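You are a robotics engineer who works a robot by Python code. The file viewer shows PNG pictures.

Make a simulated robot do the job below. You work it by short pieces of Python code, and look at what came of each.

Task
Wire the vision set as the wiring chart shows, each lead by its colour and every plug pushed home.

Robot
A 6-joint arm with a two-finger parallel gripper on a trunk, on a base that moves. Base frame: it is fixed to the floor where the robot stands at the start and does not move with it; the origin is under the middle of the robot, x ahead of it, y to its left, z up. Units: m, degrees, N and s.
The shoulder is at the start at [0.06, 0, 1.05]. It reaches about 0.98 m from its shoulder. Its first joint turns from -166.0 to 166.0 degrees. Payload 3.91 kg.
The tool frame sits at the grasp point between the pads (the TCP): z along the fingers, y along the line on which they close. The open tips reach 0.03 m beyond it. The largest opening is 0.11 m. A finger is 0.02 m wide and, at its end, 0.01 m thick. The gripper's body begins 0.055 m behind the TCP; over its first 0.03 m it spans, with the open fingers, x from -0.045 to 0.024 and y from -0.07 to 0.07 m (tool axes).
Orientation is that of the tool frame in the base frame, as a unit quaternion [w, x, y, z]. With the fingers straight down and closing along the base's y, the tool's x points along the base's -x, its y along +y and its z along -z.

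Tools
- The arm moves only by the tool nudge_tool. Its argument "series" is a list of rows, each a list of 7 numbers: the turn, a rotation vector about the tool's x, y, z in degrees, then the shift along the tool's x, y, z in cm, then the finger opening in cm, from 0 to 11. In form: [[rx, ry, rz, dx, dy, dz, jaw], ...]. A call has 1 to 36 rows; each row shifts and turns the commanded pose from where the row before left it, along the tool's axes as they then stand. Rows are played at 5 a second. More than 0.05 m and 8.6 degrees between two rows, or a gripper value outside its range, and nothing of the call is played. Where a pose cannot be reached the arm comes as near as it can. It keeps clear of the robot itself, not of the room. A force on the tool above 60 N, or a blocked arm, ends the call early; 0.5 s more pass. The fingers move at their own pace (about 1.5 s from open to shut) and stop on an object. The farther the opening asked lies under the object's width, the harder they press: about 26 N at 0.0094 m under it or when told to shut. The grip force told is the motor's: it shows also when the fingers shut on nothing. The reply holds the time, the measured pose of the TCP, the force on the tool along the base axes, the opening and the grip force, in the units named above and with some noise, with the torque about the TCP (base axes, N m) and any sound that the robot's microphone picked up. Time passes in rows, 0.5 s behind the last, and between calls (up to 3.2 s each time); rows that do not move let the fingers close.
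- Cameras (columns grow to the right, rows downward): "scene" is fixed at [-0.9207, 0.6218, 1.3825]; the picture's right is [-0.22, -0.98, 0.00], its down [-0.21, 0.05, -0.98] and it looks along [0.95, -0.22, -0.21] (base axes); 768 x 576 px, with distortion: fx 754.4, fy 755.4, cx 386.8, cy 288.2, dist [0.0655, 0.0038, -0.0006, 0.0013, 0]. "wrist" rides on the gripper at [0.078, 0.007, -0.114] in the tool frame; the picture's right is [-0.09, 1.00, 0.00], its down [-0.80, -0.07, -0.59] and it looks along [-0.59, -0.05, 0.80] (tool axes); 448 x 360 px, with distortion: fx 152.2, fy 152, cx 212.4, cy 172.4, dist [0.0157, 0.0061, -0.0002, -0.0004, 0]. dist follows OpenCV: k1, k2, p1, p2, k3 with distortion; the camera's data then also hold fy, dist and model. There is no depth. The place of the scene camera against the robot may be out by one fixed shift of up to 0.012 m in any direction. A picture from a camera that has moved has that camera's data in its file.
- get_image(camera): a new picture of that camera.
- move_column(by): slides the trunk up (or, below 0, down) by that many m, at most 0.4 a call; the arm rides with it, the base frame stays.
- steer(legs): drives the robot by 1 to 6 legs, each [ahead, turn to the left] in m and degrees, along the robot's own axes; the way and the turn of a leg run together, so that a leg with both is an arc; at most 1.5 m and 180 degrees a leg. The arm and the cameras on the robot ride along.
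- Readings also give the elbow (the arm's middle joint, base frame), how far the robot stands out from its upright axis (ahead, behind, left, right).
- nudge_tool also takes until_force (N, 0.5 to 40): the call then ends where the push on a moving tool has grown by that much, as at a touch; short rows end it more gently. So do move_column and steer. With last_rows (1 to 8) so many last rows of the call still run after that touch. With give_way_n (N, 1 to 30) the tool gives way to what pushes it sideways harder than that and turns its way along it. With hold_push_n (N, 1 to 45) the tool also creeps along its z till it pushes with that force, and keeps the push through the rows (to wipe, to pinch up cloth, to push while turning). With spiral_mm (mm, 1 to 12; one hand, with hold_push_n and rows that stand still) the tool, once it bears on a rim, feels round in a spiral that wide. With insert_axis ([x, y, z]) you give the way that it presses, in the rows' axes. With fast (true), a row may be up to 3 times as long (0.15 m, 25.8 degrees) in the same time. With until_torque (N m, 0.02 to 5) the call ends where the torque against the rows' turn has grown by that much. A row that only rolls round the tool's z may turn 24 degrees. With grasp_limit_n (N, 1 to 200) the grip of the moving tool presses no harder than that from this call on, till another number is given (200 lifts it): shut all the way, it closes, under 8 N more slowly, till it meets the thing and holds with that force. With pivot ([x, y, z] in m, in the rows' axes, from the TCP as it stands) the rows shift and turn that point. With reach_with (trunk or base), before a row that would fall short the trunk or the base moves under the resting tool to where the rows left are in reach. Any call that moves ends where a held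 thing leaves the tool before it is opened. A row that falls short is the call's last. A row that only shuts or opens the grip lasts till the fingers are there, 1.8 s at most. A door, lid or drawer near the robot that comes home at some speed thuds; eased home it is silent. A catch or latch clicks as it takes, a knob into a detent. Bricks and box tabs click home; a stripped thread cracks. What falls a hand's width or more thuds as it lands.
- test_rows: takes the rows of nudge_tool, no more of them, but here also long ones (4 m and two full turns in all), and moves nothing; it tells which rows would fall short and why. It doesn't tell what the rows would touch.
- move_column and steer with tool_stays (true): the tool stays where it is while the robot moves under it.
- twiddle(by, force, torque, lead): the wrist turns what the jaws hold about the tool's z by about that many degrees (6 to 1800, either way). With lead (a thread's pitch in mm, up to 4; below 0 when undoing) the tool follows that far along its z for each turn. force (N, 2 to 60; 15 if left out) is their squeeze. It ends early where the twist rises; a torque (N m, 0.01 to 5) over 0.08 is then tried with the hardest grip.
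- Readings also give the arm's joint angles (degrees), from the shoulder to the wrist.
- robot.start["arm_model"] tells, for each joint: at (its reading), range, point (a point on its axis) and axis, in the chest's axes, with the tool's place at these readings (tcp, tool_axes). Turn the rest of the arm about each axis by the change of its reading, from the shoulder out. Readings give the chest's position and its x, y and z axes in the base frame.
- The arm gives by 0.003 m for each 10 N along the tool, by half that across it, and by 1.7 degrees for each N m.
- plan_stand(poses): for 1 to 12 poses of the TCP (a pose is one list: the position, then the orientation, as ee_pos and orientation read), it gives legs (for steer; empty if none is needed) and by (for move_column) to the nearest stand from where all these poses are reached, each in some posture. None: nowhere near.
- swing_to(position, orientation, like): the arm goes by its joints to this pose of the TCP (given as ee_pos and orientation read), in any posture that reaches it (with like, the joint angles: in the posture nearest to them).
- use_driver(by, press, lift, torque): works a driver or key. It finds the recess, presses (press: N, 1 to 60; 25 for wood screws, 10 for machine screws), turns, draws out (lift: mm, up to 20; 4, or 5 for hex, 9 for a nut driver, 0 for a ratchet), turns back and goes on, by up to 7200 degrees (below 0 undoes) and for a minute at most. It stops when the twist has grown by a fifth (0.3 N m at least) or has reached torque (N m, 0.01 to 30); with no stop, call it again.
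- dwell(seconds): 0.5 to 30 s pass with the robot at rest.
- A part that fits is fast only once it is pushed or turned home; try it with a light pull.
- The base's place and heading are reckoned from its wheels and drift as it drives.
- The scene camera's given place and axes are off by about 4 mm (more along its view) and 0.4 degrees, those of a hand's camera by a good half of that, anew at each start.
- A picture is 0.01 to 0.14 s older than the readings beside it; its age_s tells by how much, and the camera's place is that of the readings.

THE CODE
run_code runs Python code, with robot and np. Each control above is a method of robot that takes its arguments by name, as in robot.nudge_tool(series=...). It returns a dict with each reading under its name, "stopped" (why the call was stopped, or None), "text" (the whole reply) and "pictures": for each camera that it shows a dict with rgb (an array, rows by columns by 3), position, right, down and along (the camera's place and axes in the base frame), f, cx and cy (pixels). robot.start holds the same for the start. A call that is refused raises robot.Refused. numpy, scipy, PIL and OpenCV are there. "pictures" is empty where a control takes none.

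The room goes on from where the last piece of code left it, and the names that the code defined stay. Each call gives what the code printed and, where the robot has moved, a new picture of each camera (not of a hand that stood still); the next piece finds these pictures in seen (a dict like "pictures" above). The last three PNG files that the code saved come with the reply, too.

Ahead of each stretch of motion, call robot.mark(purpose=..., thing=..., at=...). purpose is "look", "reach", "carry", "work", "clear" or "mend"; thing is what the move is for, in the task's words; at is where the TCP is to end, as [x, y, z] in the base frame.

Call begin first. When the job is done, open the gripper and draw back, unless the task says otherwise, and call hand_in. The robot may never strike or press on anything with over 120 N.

Request:
begin()

```text
The code runs in /workdir/runs/start0.
time_s: 0.0
ee_pos: [0.3847, 0.0739, 1.2047]
orientation: [0.0, 0.0, 1.0, 0.0]
wrist_force: [-0.6, -0.2, 0.5]
ft_torque: [-0.01, -0.02, 0.0]
opening: 0.11
gripper_force: 0.0
joint angles: [-12.7, -10.6, 0.0, 112.8, 0.0, 77.8, 12.7]
elbow: [0.0232, -0.0061, 1.4502]
trunk travel left (down, up): [-0.475, 0.135]
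robot x, y, heading: [-0.0015, 0.0005, -0.1]
stands out: [0.431, 0.26, 0.263, 0.263]
chest position: [-0.0005, 0.0004, 1.0505]
chest axes: [[1.0, 0.0, 0.0], [0.0, 1.0, 0.0], [0.0, 0.0, 1.0]]
at 0 s; pictures: scene, wrist
```

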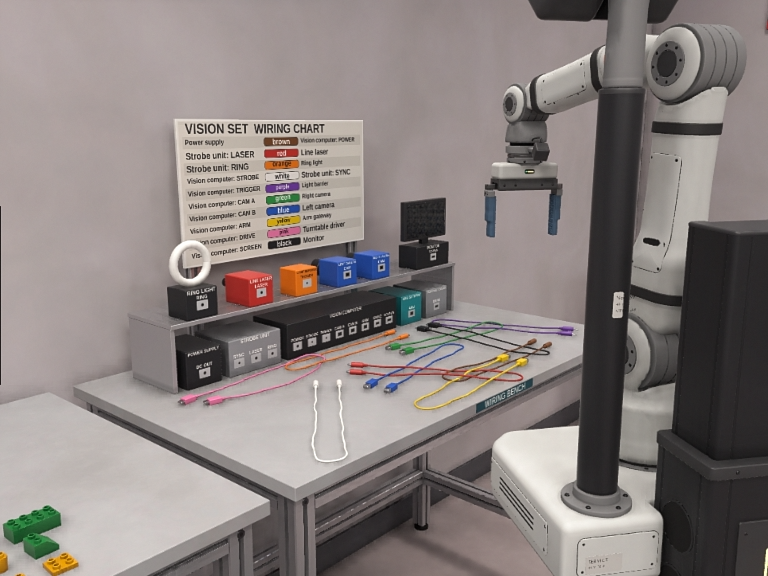

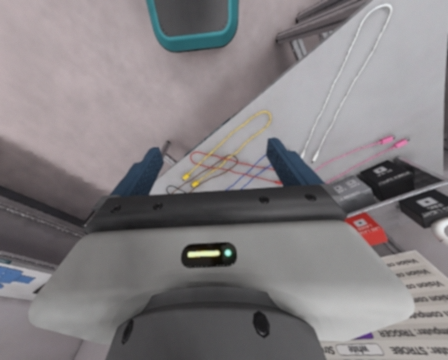

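```python
import numpy as np, cv2, json
from PIL import Image
print(robot.start.keys())
for k,v in robot.start.items():
    if k not in ('pictures',): print(k, v)
for c,p in robot.start['pictures'].items():
    print(c,{k:v for k,v in p.items() if k!='rgb'})
im=robot.start['pictures']['scene']['rgb']
Image.fromarray(im).save('scene0.png')
Image.fromarray(im[105:285,160:380]).resize((1320,1080),Image.LANCZOS).save('chart.png')
Image.fromarray(im[190:410,120:470]).resize((1750,1100),Image.LANCZOS).save('dev.png')
Image.fromarray(im[300:480,300:600]).resize((1800,1080),Image.LANCZOS).save('leads.png')
```

```text
dict_keys(['stopped', 'text', 'time_s', 'ee_pos', 'orientation', 'wrist_force', 'ft_torque', 'opening', 'gripper_force', 'joint angles', 'elbow', 'trunk travel left (down, up)', 'robot x, y, heading', 'stands out', 'chest position', 'chest axes', 'pictures', 'arm_model'])
stopped None
text time_s: 0.0
ee_pos: [0.3847, 0.0739, 1.2047]
orientation: [0.0, 0.0, 1.0, 0.0]
wrist_force: [-0.6, -0.2, 0.5]
ft_torque: [-0.01, -0.02, 0.0]
opening: 0.11
gripper_force: 0.0
joint angles: [-12.7, -10.6, 0.0, 112.8, 0.0, 77.8, 12.7]
elbow: [0.0232, -0.0061, 1.4502]
trunk travel left (down, up): [-0.475, 0.135]
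robot x, y, heading: [-0.0015, 0.0005, -0.1]
stands out: [0.431, 0.26, 0.263, 0.263]
chest position: [-0.0005, 0.0004, 1.0505]
chest axes: [[1.0, 0.0, 0.0], [0.0, 1.0, 0.0], [0.0, 0.0, 1.0]]
time_s 0.0
ee_pos [0.3847, 0.0739, 1.2047]
orientation [0.0, 0.0, 1.0, 0.0]
wrist_force [-0.6, -0.2, 0.5]
ft_torque [-0.01, -0.02, 0.0]
opening 0.11
gripper_force 0.0
joint angles [-12.7, -10.6, 0.0, 112.8, 0.0, 77.8, 12.7]
elbow [0.0232, -0.0061, 1.4502]
trunk travel left (down, up) [-0.475, 0.135]
robot x, y, heading [-0.0015, 0.0005, -0.1]
stands out [0.431, 0.26, 0.263, 0.263]
chest position [-0.0005, 0.0004, 1.0505]
chest axes [[1.0, 0.0, 0.0], [0.0, 1.0, 0.0], [0.0, 0.0, 1.0]]
arm_model {'at': [-12.73, -10.62, 0.0, 112.8, 0.0, 77.83, 12.73], 'range': [[-164.0, 164.0], [-84.0, 118.0], [0.0, 0.0], [2.0, 147.0], [-164.0, 164.0], [-115.0, 115.0], [-172.0, 172.0]], 'point': [[0.06, 0.0, -0.1598], [0.06, 0.0, 0.0002], [0.0384, -0.0049, 0.1181], [0.0243, -0.0081, 0.4003], [0.145, 0.0192, 0.4123], [0.3849, 0.0733, 0.3592], [0.3848, 0.0733, 0.2892]], 'axis': [[0.0, 0.0, -1.0], [-0.2203, 0.9754, 0.0], [0.0, 0.0, 0.0], [-0.2203, 0.9754, 0.0], [0.9535, 0.2154, -0.2108], [-0.2203, 0.9754, 0.0], [0.0, 0.0, -1.0]], 'slides': [False, False, False, False, False, False, False], 'tcp': [0.3848, 0.0733, 0.1542], 'tool_axes': [[-1.0, 0.0, 0.0], [0.0, 1.0, 0.0], [0.0, 0.0, -1.0]]}
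scene {'position': array([-0.9207,  0.6218,  1.3825]), 'right': array([-0.2206, -0.9754,  0.    ]), 'down': array([-0.2089,  0.0473, -0.9768]), 'along': array([ 0.9527, -0.2155, -0.2142]), 'f': 754.4, 'cx': 386.8, 'cy': 288.2, 'fy': 755.4, 'dist': array([ 0.0655,  0.0038, -0.0006,  0.0013,  0.    ]), 'model': 'radial', 'age_s': 0.029}
wrist {'position': array([0.3069, 0.081 , 1.3185]), 'right': array([8.770e-02, 9.961e-01, 3.000e-04]), 'down': array([ 0.8004, -0.0706,  0.5952]), 'along': array([ 0.5929, -0.052 , -0.8036]), 'f': 152.2, 'cx': 212.4, 'cy': 172.4, 'fy': 152.0, 'dist': array([ 0.0157,  0.0061, -0.0002, -0.0004,  0.    ]), 'model': 'radial', 'age_s': 0.049}
at 0 s; pictures: chart.png, dev.png, leads.png
```

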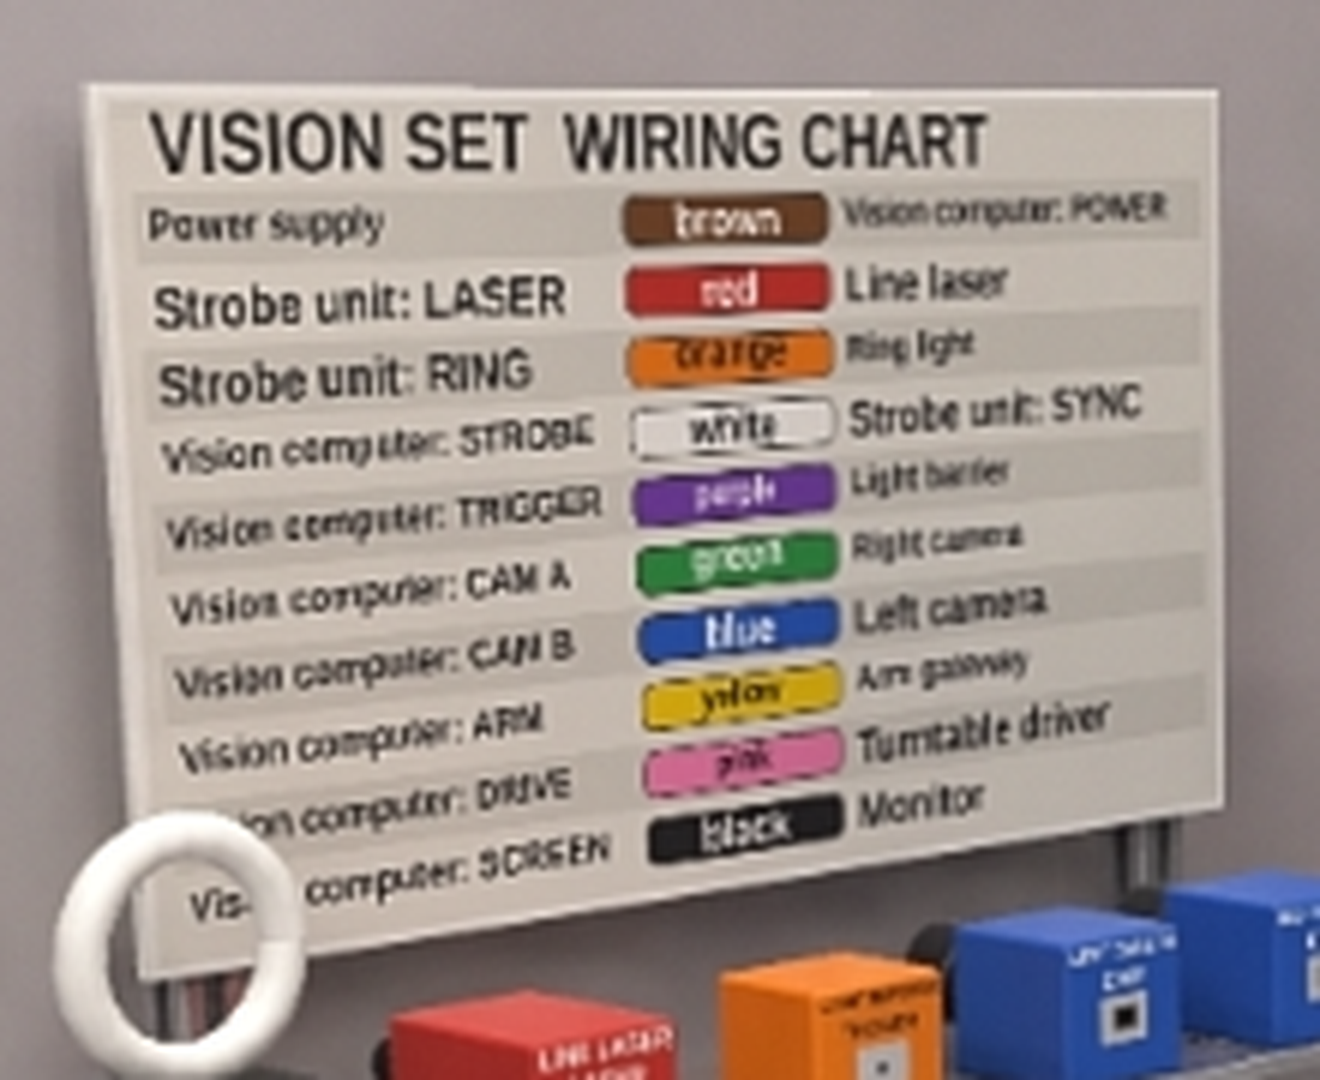

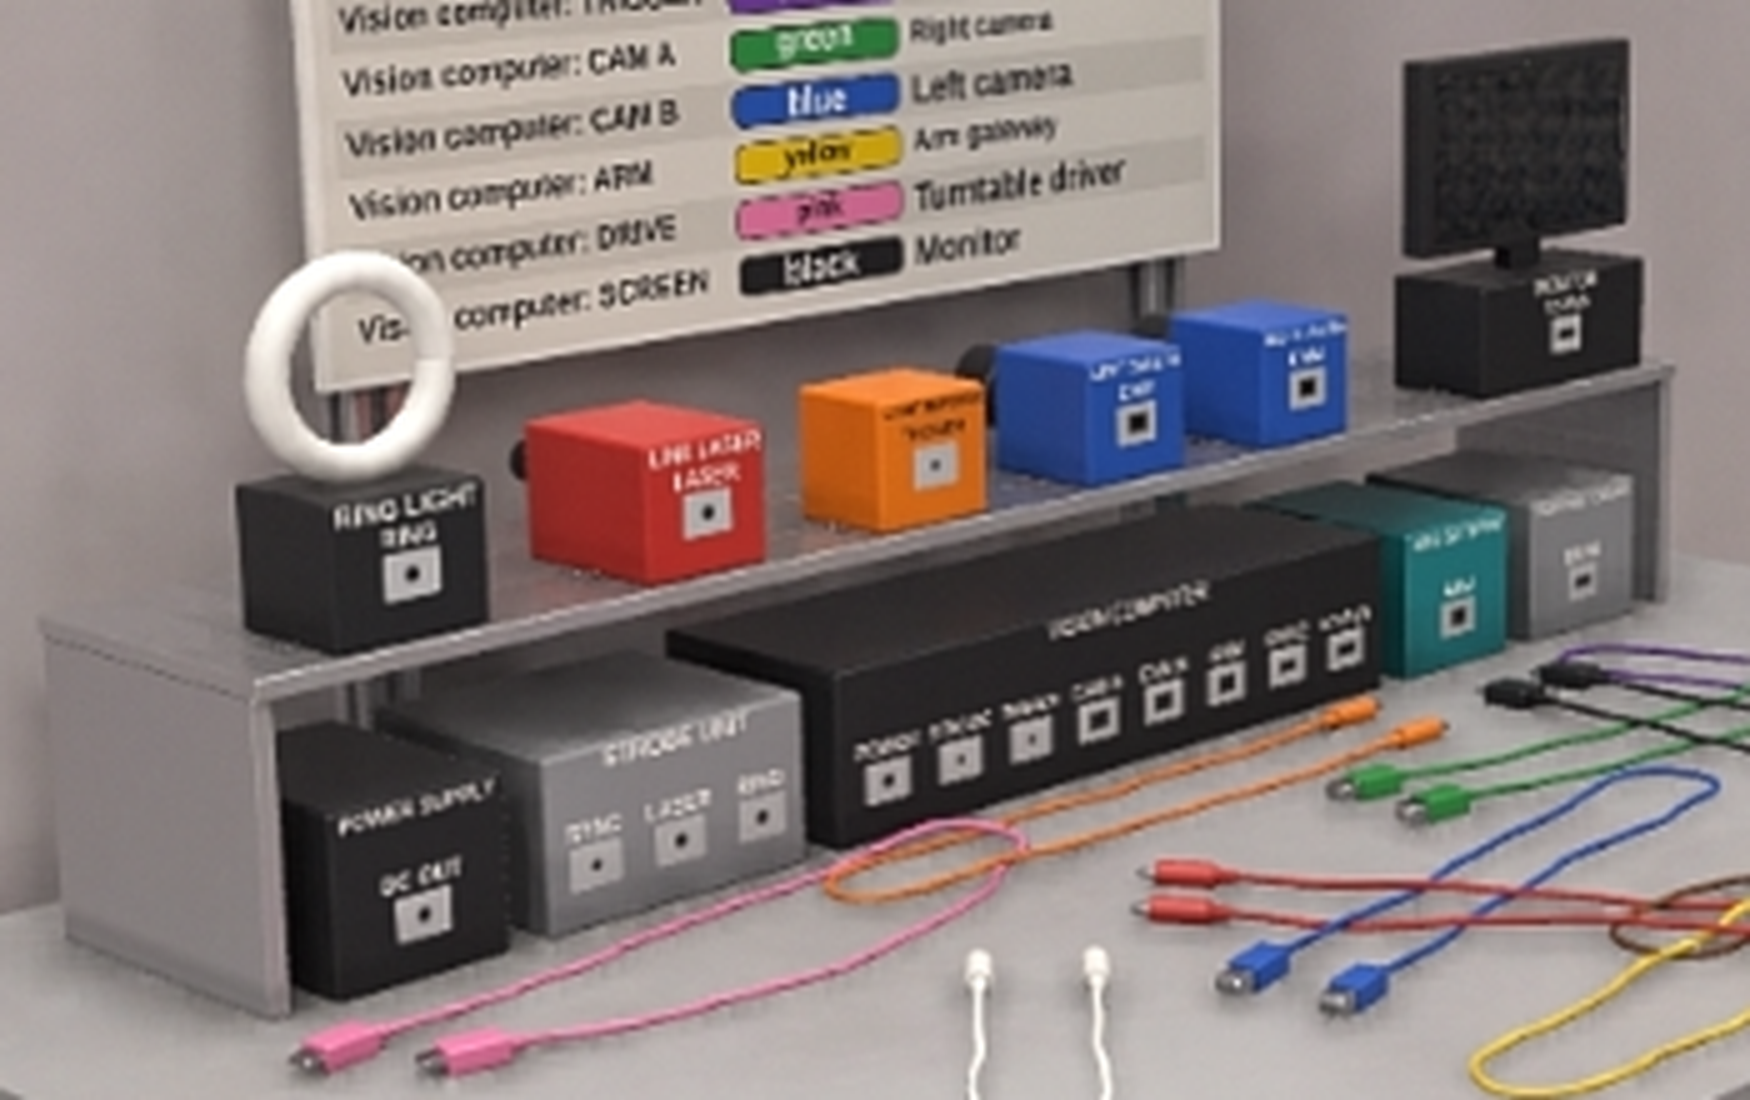

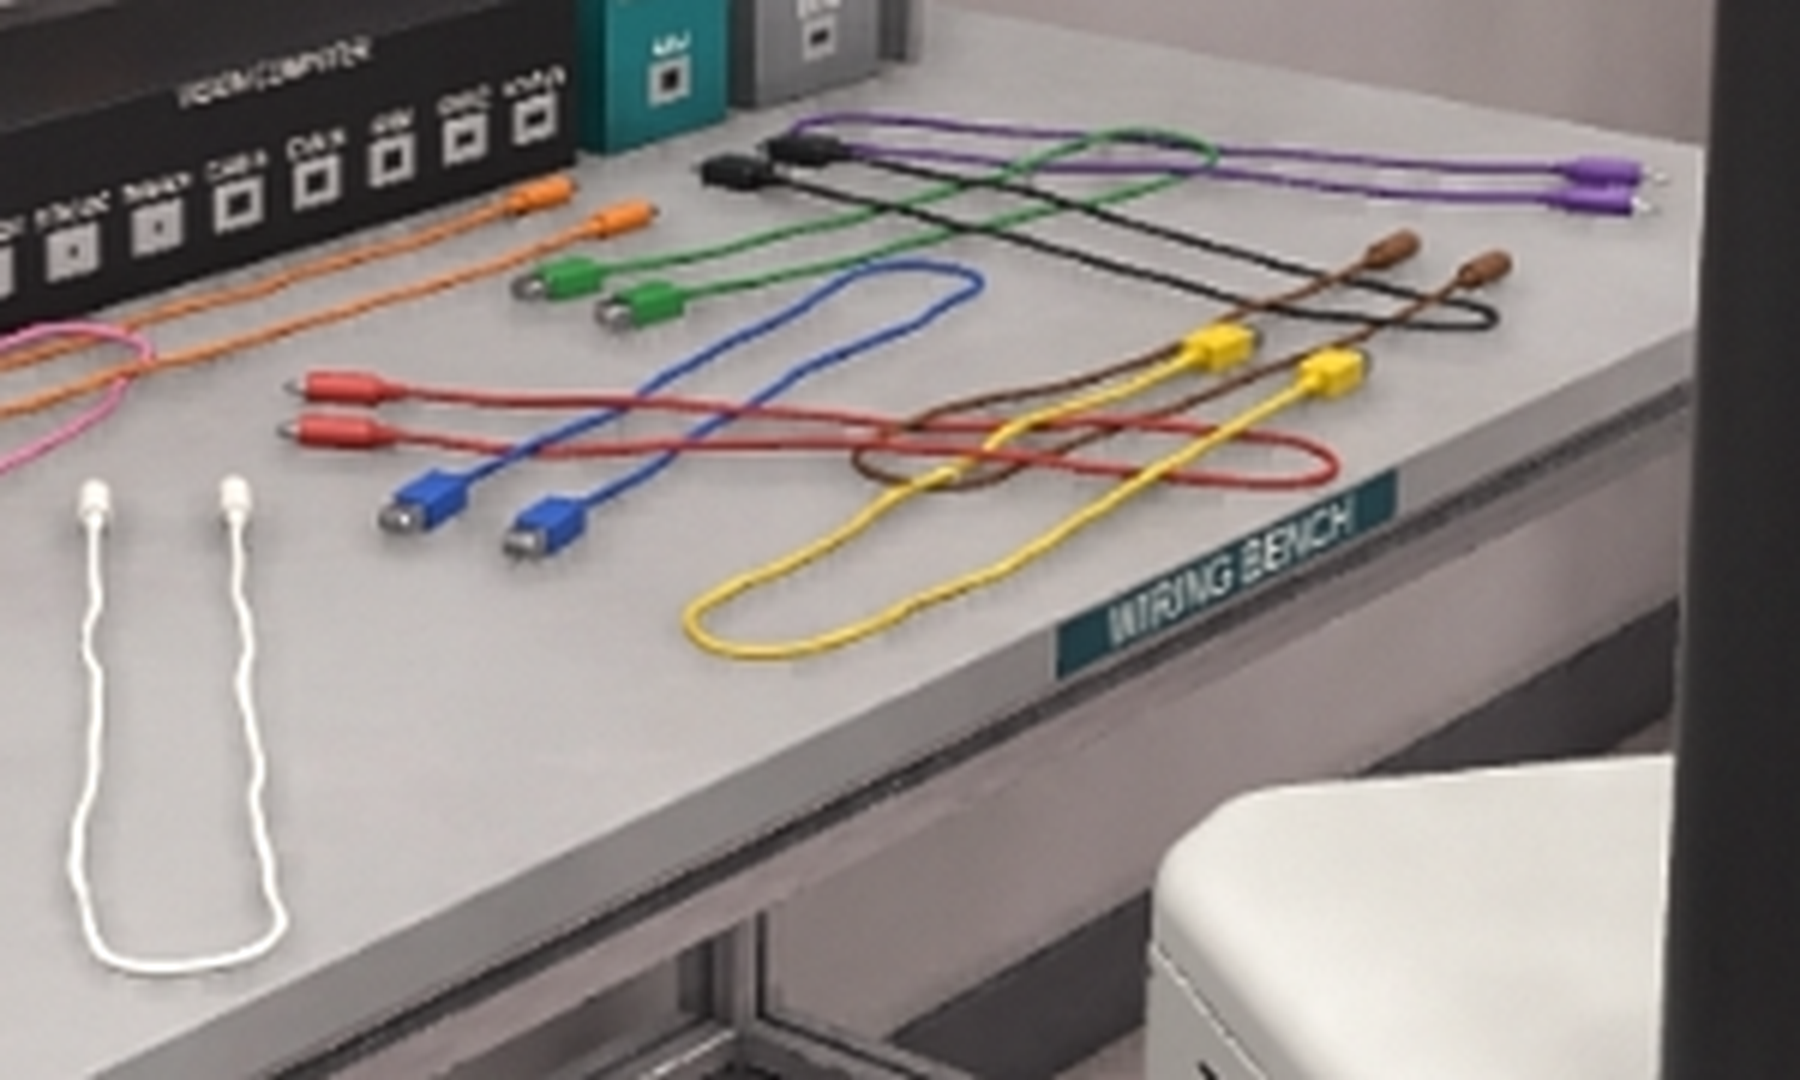

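```python
import time
def grab(cam,n=8):
    ps=[robot.get_image(camera=cam) for _ in range(n)]
    p=dict(ps[-1]['pictures'][cam])
    p['rgb']=np.mean([q['pictures'][cam]['rgb'].astype(np.float32) for q in ps],0)
    return p,ps[-1]
t=time.time()
S0,r=grab('scene',12); print(r['text'])
W0,r=grab('wrist',12); print(r['text'],time.time()-t)
def u8(a): return np.clip(a,0,255).astype(np.uint8)
def crop(p,x0,y0,x1,y1,s,name,grid=0,gamma=1.0,marks=None):
    a=p['rgb'] if isinstance(p,dict) else p
    a=np.asarray(a,np.float32)[y0:y1,x0:x1]
    a=255*(np.clip(a,0,255)/255)**gamma
    b=cv2.resize(a,None,fx=s,fy=s,interpolation=cv2.INTER_CUBIC)
    b=np.ascontiguousarray(u8(b))
    if grid:
        for x in range((x0//grid+1)*grid,x1,grid):
            X=int((x-x0+0.5)*s); cv2.line(b,(X,0),(X,10),(255,255,0),1); cv2.putText(b,str(x),(X-12,24),0,0.45,(255,255,0),1)
        for y in range((y0//grid+1)*grid,y1,grid):
            Y=int((y-y0+0.5)*s); cv2.line(b,(0,Y),(10,Y),(255,255,0),1); cv2.putText(b,str(y),(12,Y+4),0,0.45,(255,255,0),1)
    if marks is not None:
        for m in marks:
            X=int(round((m[0]-x0+0.5)*s));Y=int(round((m[1]-y0+0.5)*s))
            cv2.drawMarker(b,(X,Y),(0,255,0) if len(m)<3 else m[2],cv2.MARKER_CROSS,9,1)
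    if name: Image.fromarray(b).save(name)
    return b
crop(W0,0,0,448,360,4,'w0.png',20)
crop(S0,160,270,320,410,10,'a.png',10)
crop(S0,280,230,460,370,10,'b.png',10)
```

```text
taken
taken 19.890379190444946
at 0 s; pictures: w0.png, a.png, b.png
```

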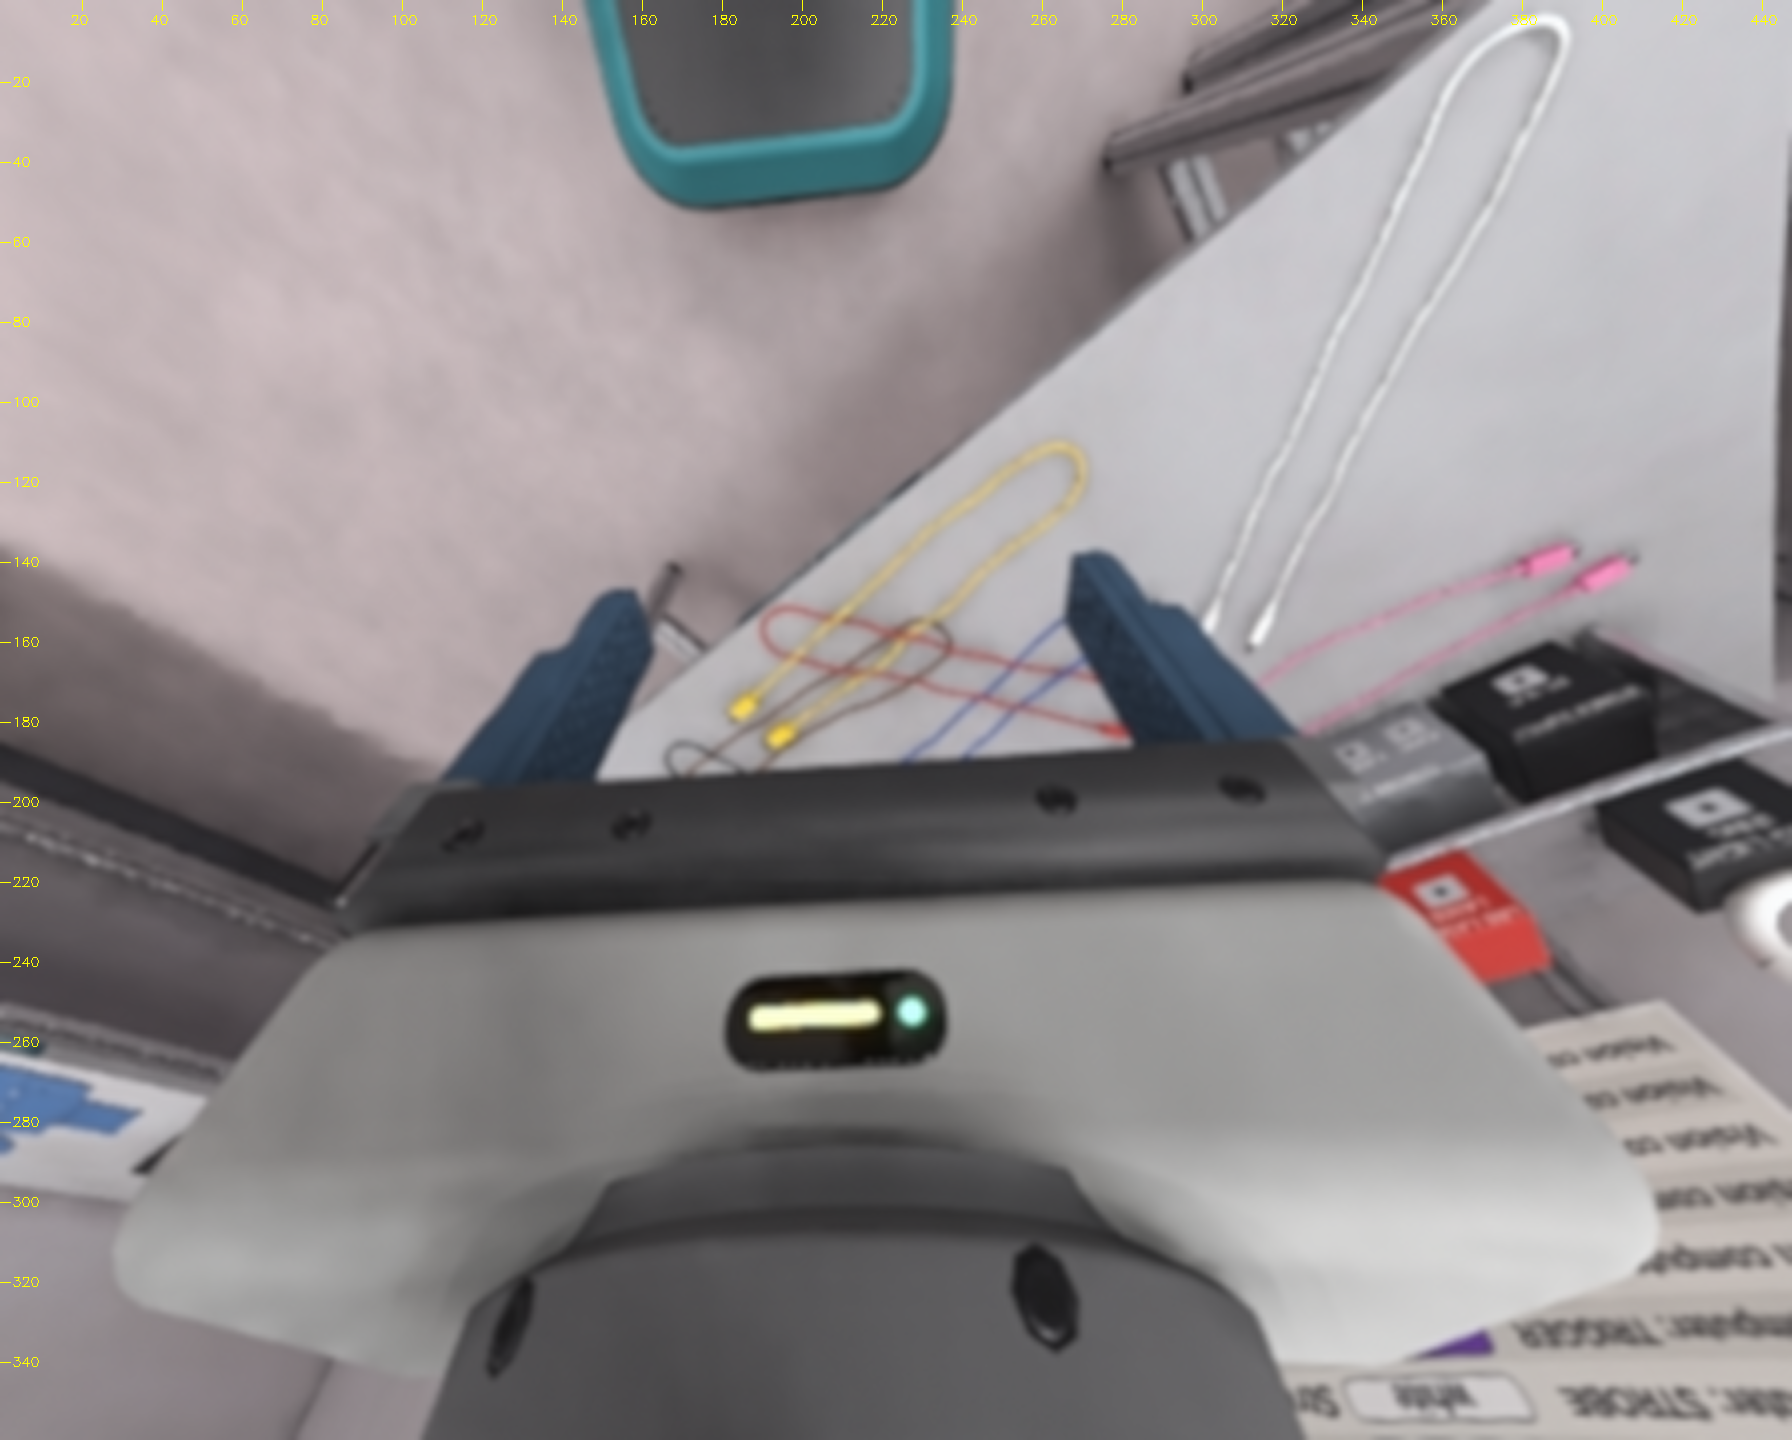

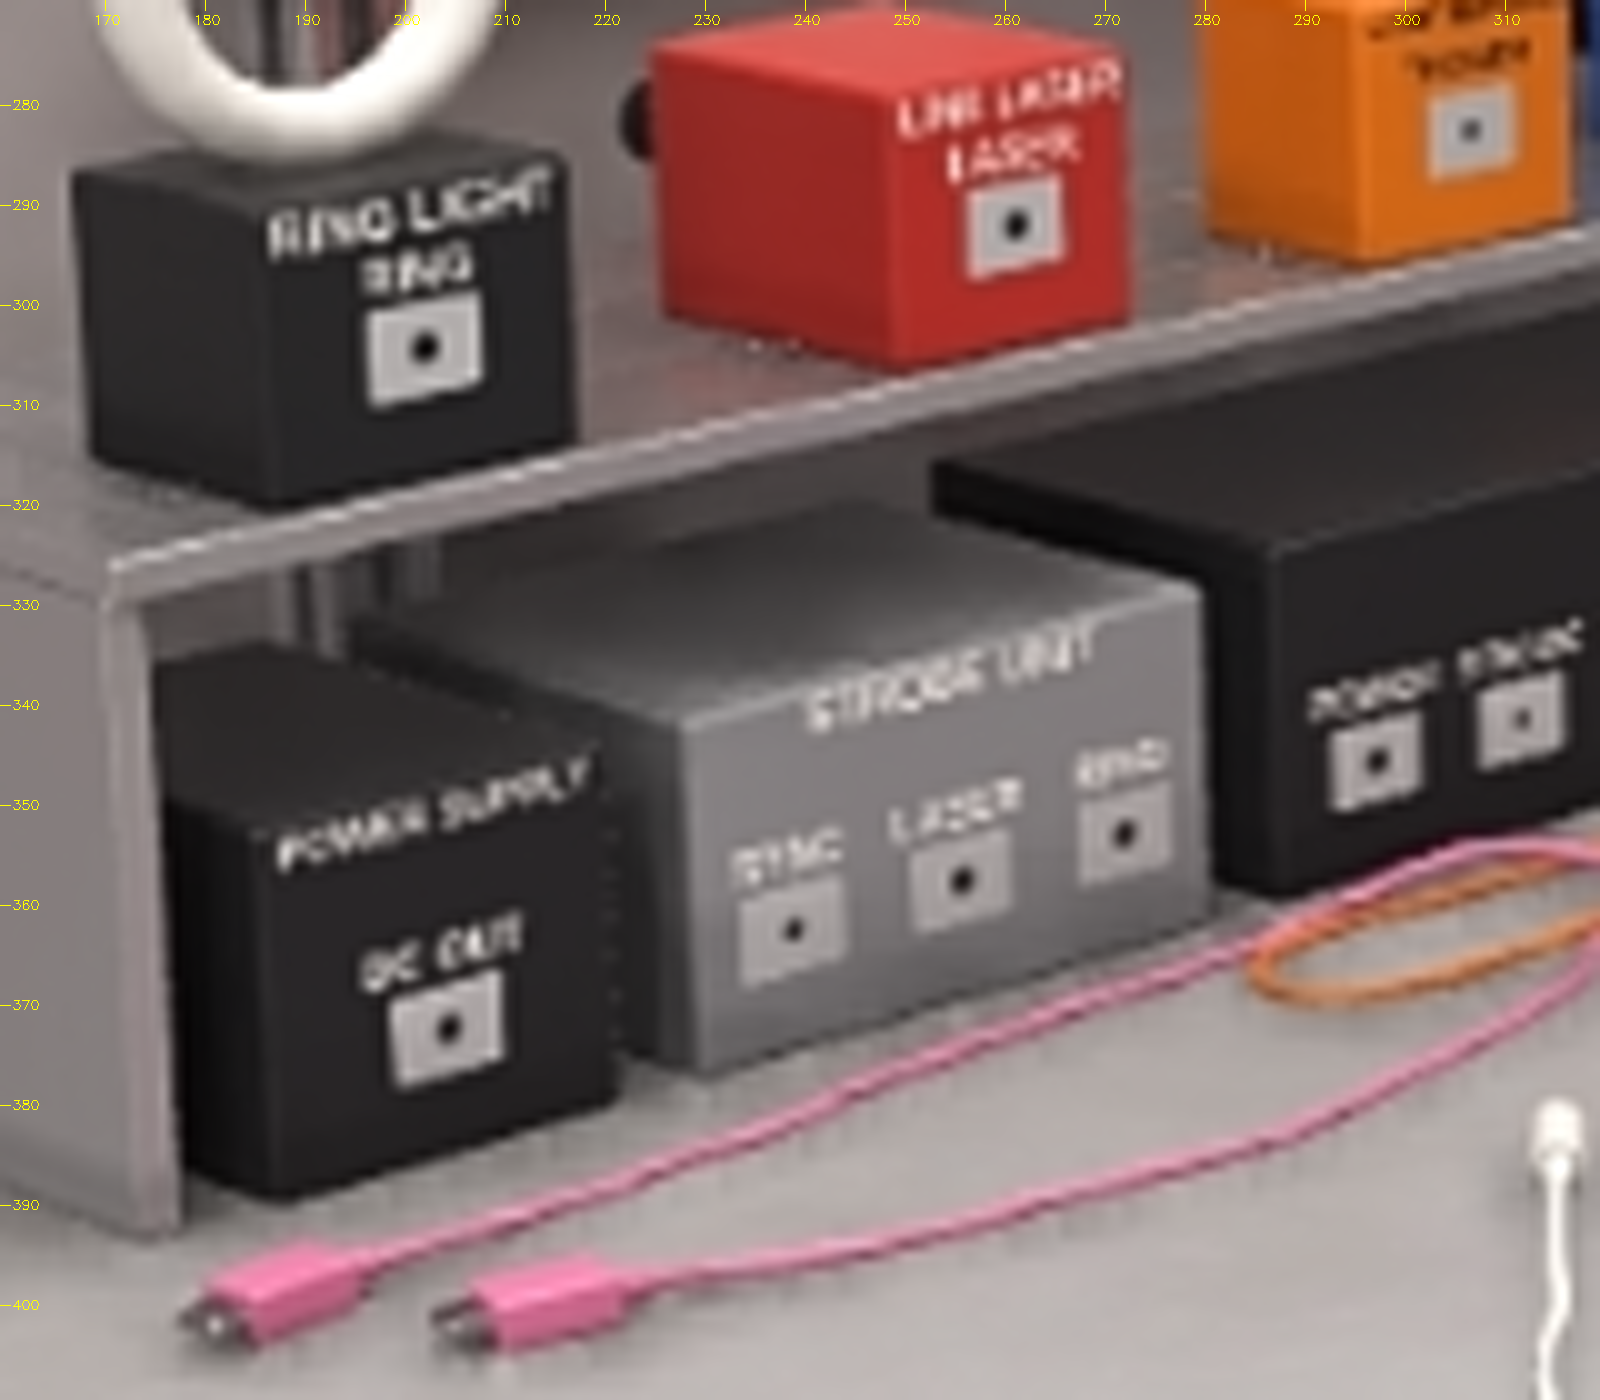

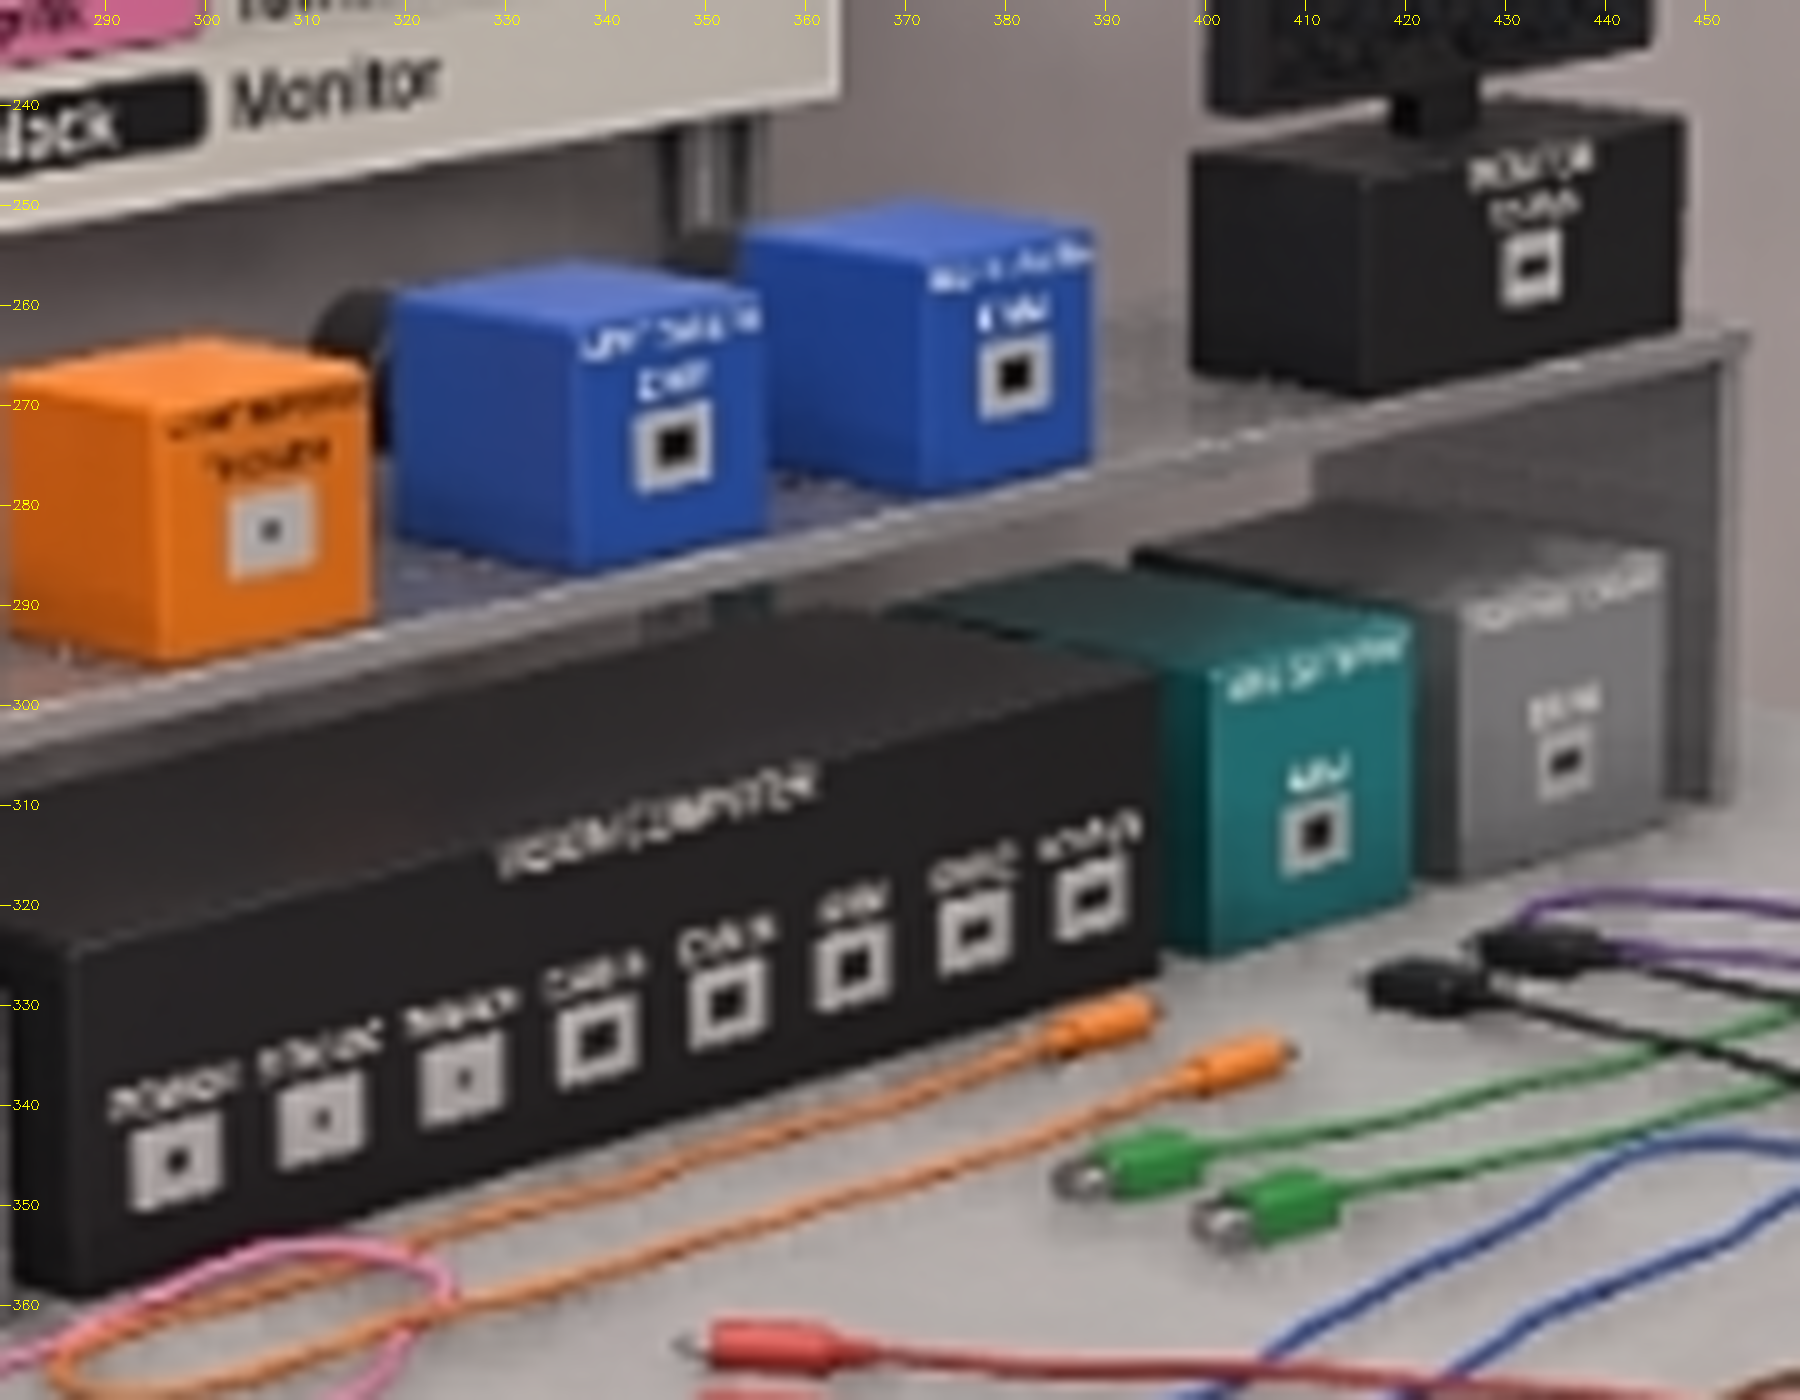

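```python
from scipy.spatial.transform import Rotation as Rot
from scipy.optimize import least_squares
np.set_printoptions(precision=4,suppress=True,linewidth=160)
def Kof(p): return np.array([[p['f'],0,p['cx']],[0,p['fy'],p['cy']],[0,0,1.]])
def Rof(p):
    M=np.array([p['right'],p['down'],p['along']],float)
    U,_,Vt=np.linalg.svd(M); return U@Vt
def ray(p,uv):
    n=cv2.undistortPoints(np.array(uv,float).reshape(-1,1,2),Kof(p),np.array(p['dist'],float)).reshape(-1,2)
    d=np.c_[n,np.ones(len(n))]@Rof(p)
    d/=np.linalg.norm(d,axis=1)[:,None]
    return d[0] if np.ndim(uv)==1 else d
def proj(p,X):
    X=np.array(X,float); c=(X.reshape(-1,3)-p['position'])@Rof(p).T
    x=c[:,0]/c[:,2];y=c[:,1]/c[:,2];k1,k2,p1,p2,k3=p['dist'];r2=x*x+y*y
    g=1+k1*r2+k2*r2*r2+k3*r2**3
    xd=x*g+2*p1*x*y+p2*(r2+2*x*x); yd=y*g+p1*(r2+2*y*y)+2*p2*x*y
    uv=np.c_[p['f']*xd+p['cx'],p['fy']*yd+p['cy']]
    return uv[0] if X.ndim==1 else uv
def tri(obs):
    A=np.zeros((3,3));b=np.zeros(3)
    for p,uv in obs:
        d=ray(p,uv);M=np.eye(3)-np.outer(d,d);A+=M;b+=M@p['position']
    X=np.linalg.solve(A,b)
    return X,[proj(p,X)-uv for p,uv in obs]
def onz(p,uv,z):
    d=ray(p,uv); 
    if d.ndim==1: return p['position']+d*(z-p['position'][2])/d[2]
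    return p['position']+d*((z-p['position'][2])/d[:,2])[:,None]
C={'dc':((204.0,372.0),(379.5,169.3)),'ring':((201.5,303.7),(426.5,201)),'laser':((260.6,291.6),(359.3,222)),'sync':((238.4,362.0),(352,182)),'slaser':((255.3,357.1),(338,188)),
'pink1':((187.5,398.7),(400.5,142.5)),'pink2':((213.5,399.6),(386.5,138.7)),'y1':((504.3,357.3),(194.7,183.3)),'y2':((522.8,361.5),(185.3,176.2)),'w1':((315.4,383),(314,157))}
for k,(a,b) in C.items(): print(k,*tri([(S0,a),(W0,b)]))
```

```text
dc [0.6909 0.6627 0.8534] [array([0.2508, 0.3827]), array([0.314 , 0.1766])]
ring [0.6959 0.6605 1.0033] [array([0.31  , 0.6767]), array([0.7733, 0.4517])]
laser [0.7895 0.5306 1.0028] [array([0.324 , 0.6516]), array([0.5243, 0.4452])]
sync [0.7421 0.589  0.8558] [array([-0.1792, -0.2627]), array([-0.192 , -0.1282])]
slaser [0.7714 0.5499 0.8552] [array([-0.1076, -0.1527]), array([-0.1058, -0.0761])]
pink1 [0.5983 0.6958 0.8298] [array([0.1259, 0.1804]), array([0.1666, 0.0726])]
pink2 [0.5794 0.644  0.83  ] [array([0.2687, 0.3571]), array([0.3245, 0.1446])]
y1 [ 0.7137 -0.0329  0.8324] [array([-1.6888, -0.3354]), array([-0.9141, -0.3317])]
y2 [ 0.6742 -0.0645  0.8317] [array([-1.386 , -0.1424]), array([-0.7729, -0.2254])]
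w1 [0.6298 0.4293 0.831 ] [array([0.2427, 0.2417]), array([0.1923, 0.1159])]
at 0 s; pictures: none, as the robot has not moved
```

```python
low={'DC':(204.0,372.0),'SYNC':(238.4,362.0),'S_LASER':(255.3,357.1),'S_RING':(271.4,352.4),'POWER':(296.8,345.1),'STROBE':(311.2,341.0),'TRIGGER':(325.4,336.9),'CAMA':(338.9,333.0),'CAMB':(351.9,329.3),'ARM':(364.4,325.6),'DRIVE':(376.7,322.1),'SCREEN':(388.3,318.8),'GATE':(410.6,312.4),'TURN':(435.5,305.2)}
up={'RING':(201.5,303.7),'LASER':(260.6,291.6),'BARRIER':(306.1,282.0),'LCAM':(346.5,273.6),'RCAM':(380.6,266.4),'MON':(432.2,255.7)}
P={k:onz(S0,v,0.8545) for k,v in low.items()}
Q={k:onz(S0,v,1.003) for k,v in up.items()}
A=np.array(list(P.values()))[:,:2]; c=A.mean(0); _,_,Vt=np.linalg.svd(A-c); d=Vt[0]*np.sign(Vt[0][1]); n=np.array([d[1],-d[0]])
print(np.degrees(np.arctan2(n[1],n[0])))
for k,v in {**P,**Q}.items(): print(k,v,v[:2]@n,v[:2]@d)
# bench edges
for nm,uv in {'FL':(297.5,488.5),'BL':(74,386),'FR?':(582.5,354.5),'BR?':(583,325.5),'BR2':(456,301)}.items():
    X=onz(S0,uv,0.823); print(nm,X,X[:2]@n,X[:2]@d)
def topview(p,z,u0,u1,v0,v1,res,n=n,d=d,name='top.png',marks=[]):
    us=np.arange(u1,u0,-res); vs=np.arange(v1,v0,-res)
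    V,U=np.meshgrid(vs,us)
    X=np.stack([U*n[0]+V*d[0],U*n[1]+V*d[1],np.full_like(U,z)],-1)
    uv=proj(p,X.reshape(-1,3)).reshape(*U.shape,2).astype(np.float32)
    b=np.ascontiguousarray(u8(cv2.remap(np.asarray(p['rgb'],np.float32),uv[...,0],uv[...,1],cv2.INTER_CUBIC)))
    st=0.1 if u1-u0>0.4 else 0.02
    for u in np.arange(np.ceil(u0/st)*st,u1,st):
        Y=int((u1-u)/res); cv2.line(b,(0,Y),(14,Y),(255,255,0),1); cv2.putText(b,'%.2f'%u,(16,Y+4),0,0.45,(255,255,0),1)
        for v in np.arange(np.ceil(v0/st)*st,v1,st): cv2.circle(b,(int((v1-v)/res),Y),1,(0,255,255),-1)
    for v in np.arange(np.ceil(v0/st)*st,v1,st):
        X=int((v1-v)/res); cv2.line(b,(X,0),(X,14),(255,255,0),1); cv2.putText(b,'%.2f'%v,(X-16,28),0,0.45,(255,255,0),1)
    for m in marks: cv2.drawMarker(b,(int((v1-m[1])/res),int((u1-m[0])/res)),(0,255,0),cv2.MARKER_CROSS,9,1)
    if name: Image.fromarray(b).save(name)
    return b
topview(S0,0.828,0.35,1.1,-1.2,0.4,0.0009);
```

```text
35.75404700341415
DC [0.6902 0.6632 0.8545] 0.9475863180740934 0.13494060961247692
SYNC [0.7443 0.5886 0.8545] 0.9479277173355197 0.042819724173950066
S_LASER [0.7725 0.5496 0.8545] 0.9480478335265144 -0.0053672265777972026
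S_RING [0.8008 0.5108 0.8545] 0.9483740681692441 -0.05341282983887745
POWER [0.8471 0.4463 0.8545] 0.9482136436965793 -0.13280975048768492
STROBE [0.8744 0.4078 0.8545] 0.9478822714478353 -0.1800076838447418
TRIGGER [0.9029 0.3683 0.8545] 0.9479262358744514 -0.2287149778765018
CAMA [0.9311 0.3293 0.8545] 0.9479926214340879 -0.2768252557635178
CAMB [0.9587 0.2904 0.8545] 0.9476888528976936 -0.32450274280928276
ARM [0.9876 0.2514 0.8545] 0.948380626960891 -0.3730537023918368
DRIVE [1.0157 0.2119 0.8545] 0.9480996605573597 -0.4215048816096658
SCREEN [1.0431 0.1734 0.8545] 0.9478266910612791 -0.46878322479900136
GATE [1.0991 0.0954 0.8545] 0.9477105794291937 -0.5647922996724456
TURN [1.1669 0.0017 0.8545] 0.9480180682691931 -0.6804468411673473
RING [0.7037 0.6612 1.003 ] 0.9574452851500445 0.1254397550878117
LASER [0.7956 0.531  1.003 ] 0.9559593865472057 -0.0339798335280022
BARRIER [0.8794 0.4164 1.003 ] 0.9570111962527565 -0.1759022816539147
LCAM [0.9612 0.3026 1.003 ] 0.9568092956468948 -0.3160687156839014
RCAM [1.0391 0.1957 1.003 ] 0.9576071476686409 -0.4483001557098909
MON [1.1695 0.0131 1.003 ] 0.9567826817076147 -0.6726915324622611
FL [0.1741 0.5175 0.823 ] 0.44368710394912514 0.31818993901195136
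BL [0.7551 0.9364 0.823 ] 1.1598945986211462 0.31870847389351437
FR? [ 0.7187 -0.2429  0.823 ] 0.4412584104412521 -0.6170768505137273
BR? [ 0.9684 -0.3713  0.823 ] 0.5689659406253303 -0.8671718837125777
BR2 [ 1.3319 -0.1155  0.823 ] 1.0133491560448151 -0.871964290550297
at 0 s; pictures: top.png
```

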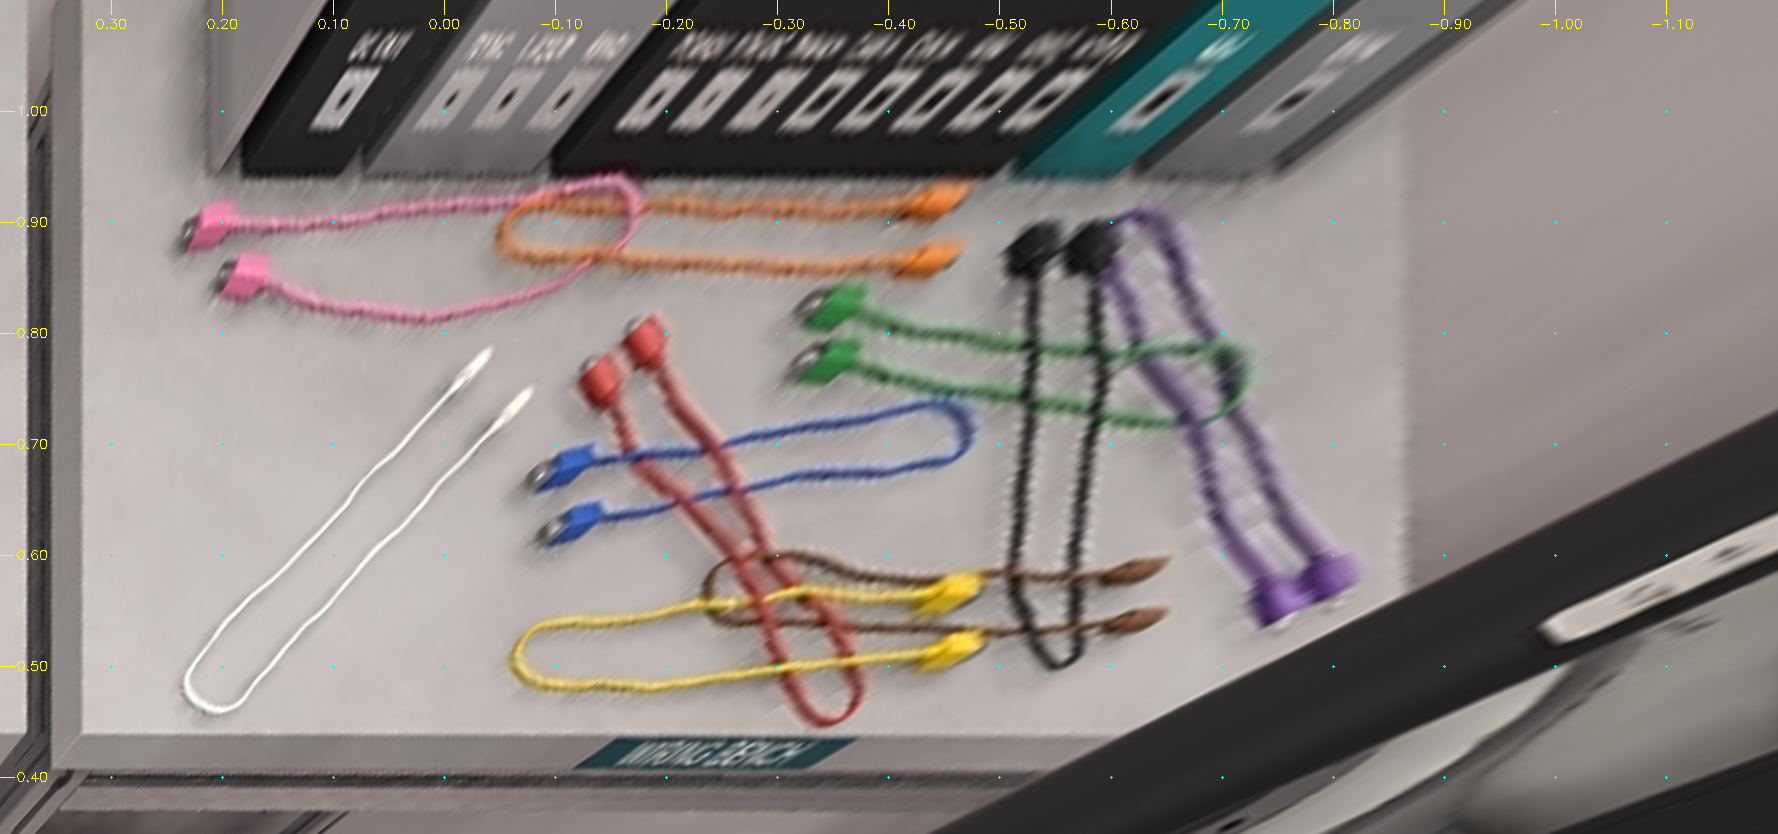

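```python
crop(S0,340,335,480,415,13,'a.png',10)
crop(S0,440,310,590,390,12,'b.png',10)
crop(S0,470,70,600,250,7,'c.png',10);
```

```text
at 0 s; pictures: a.png, b.png, c.png
```

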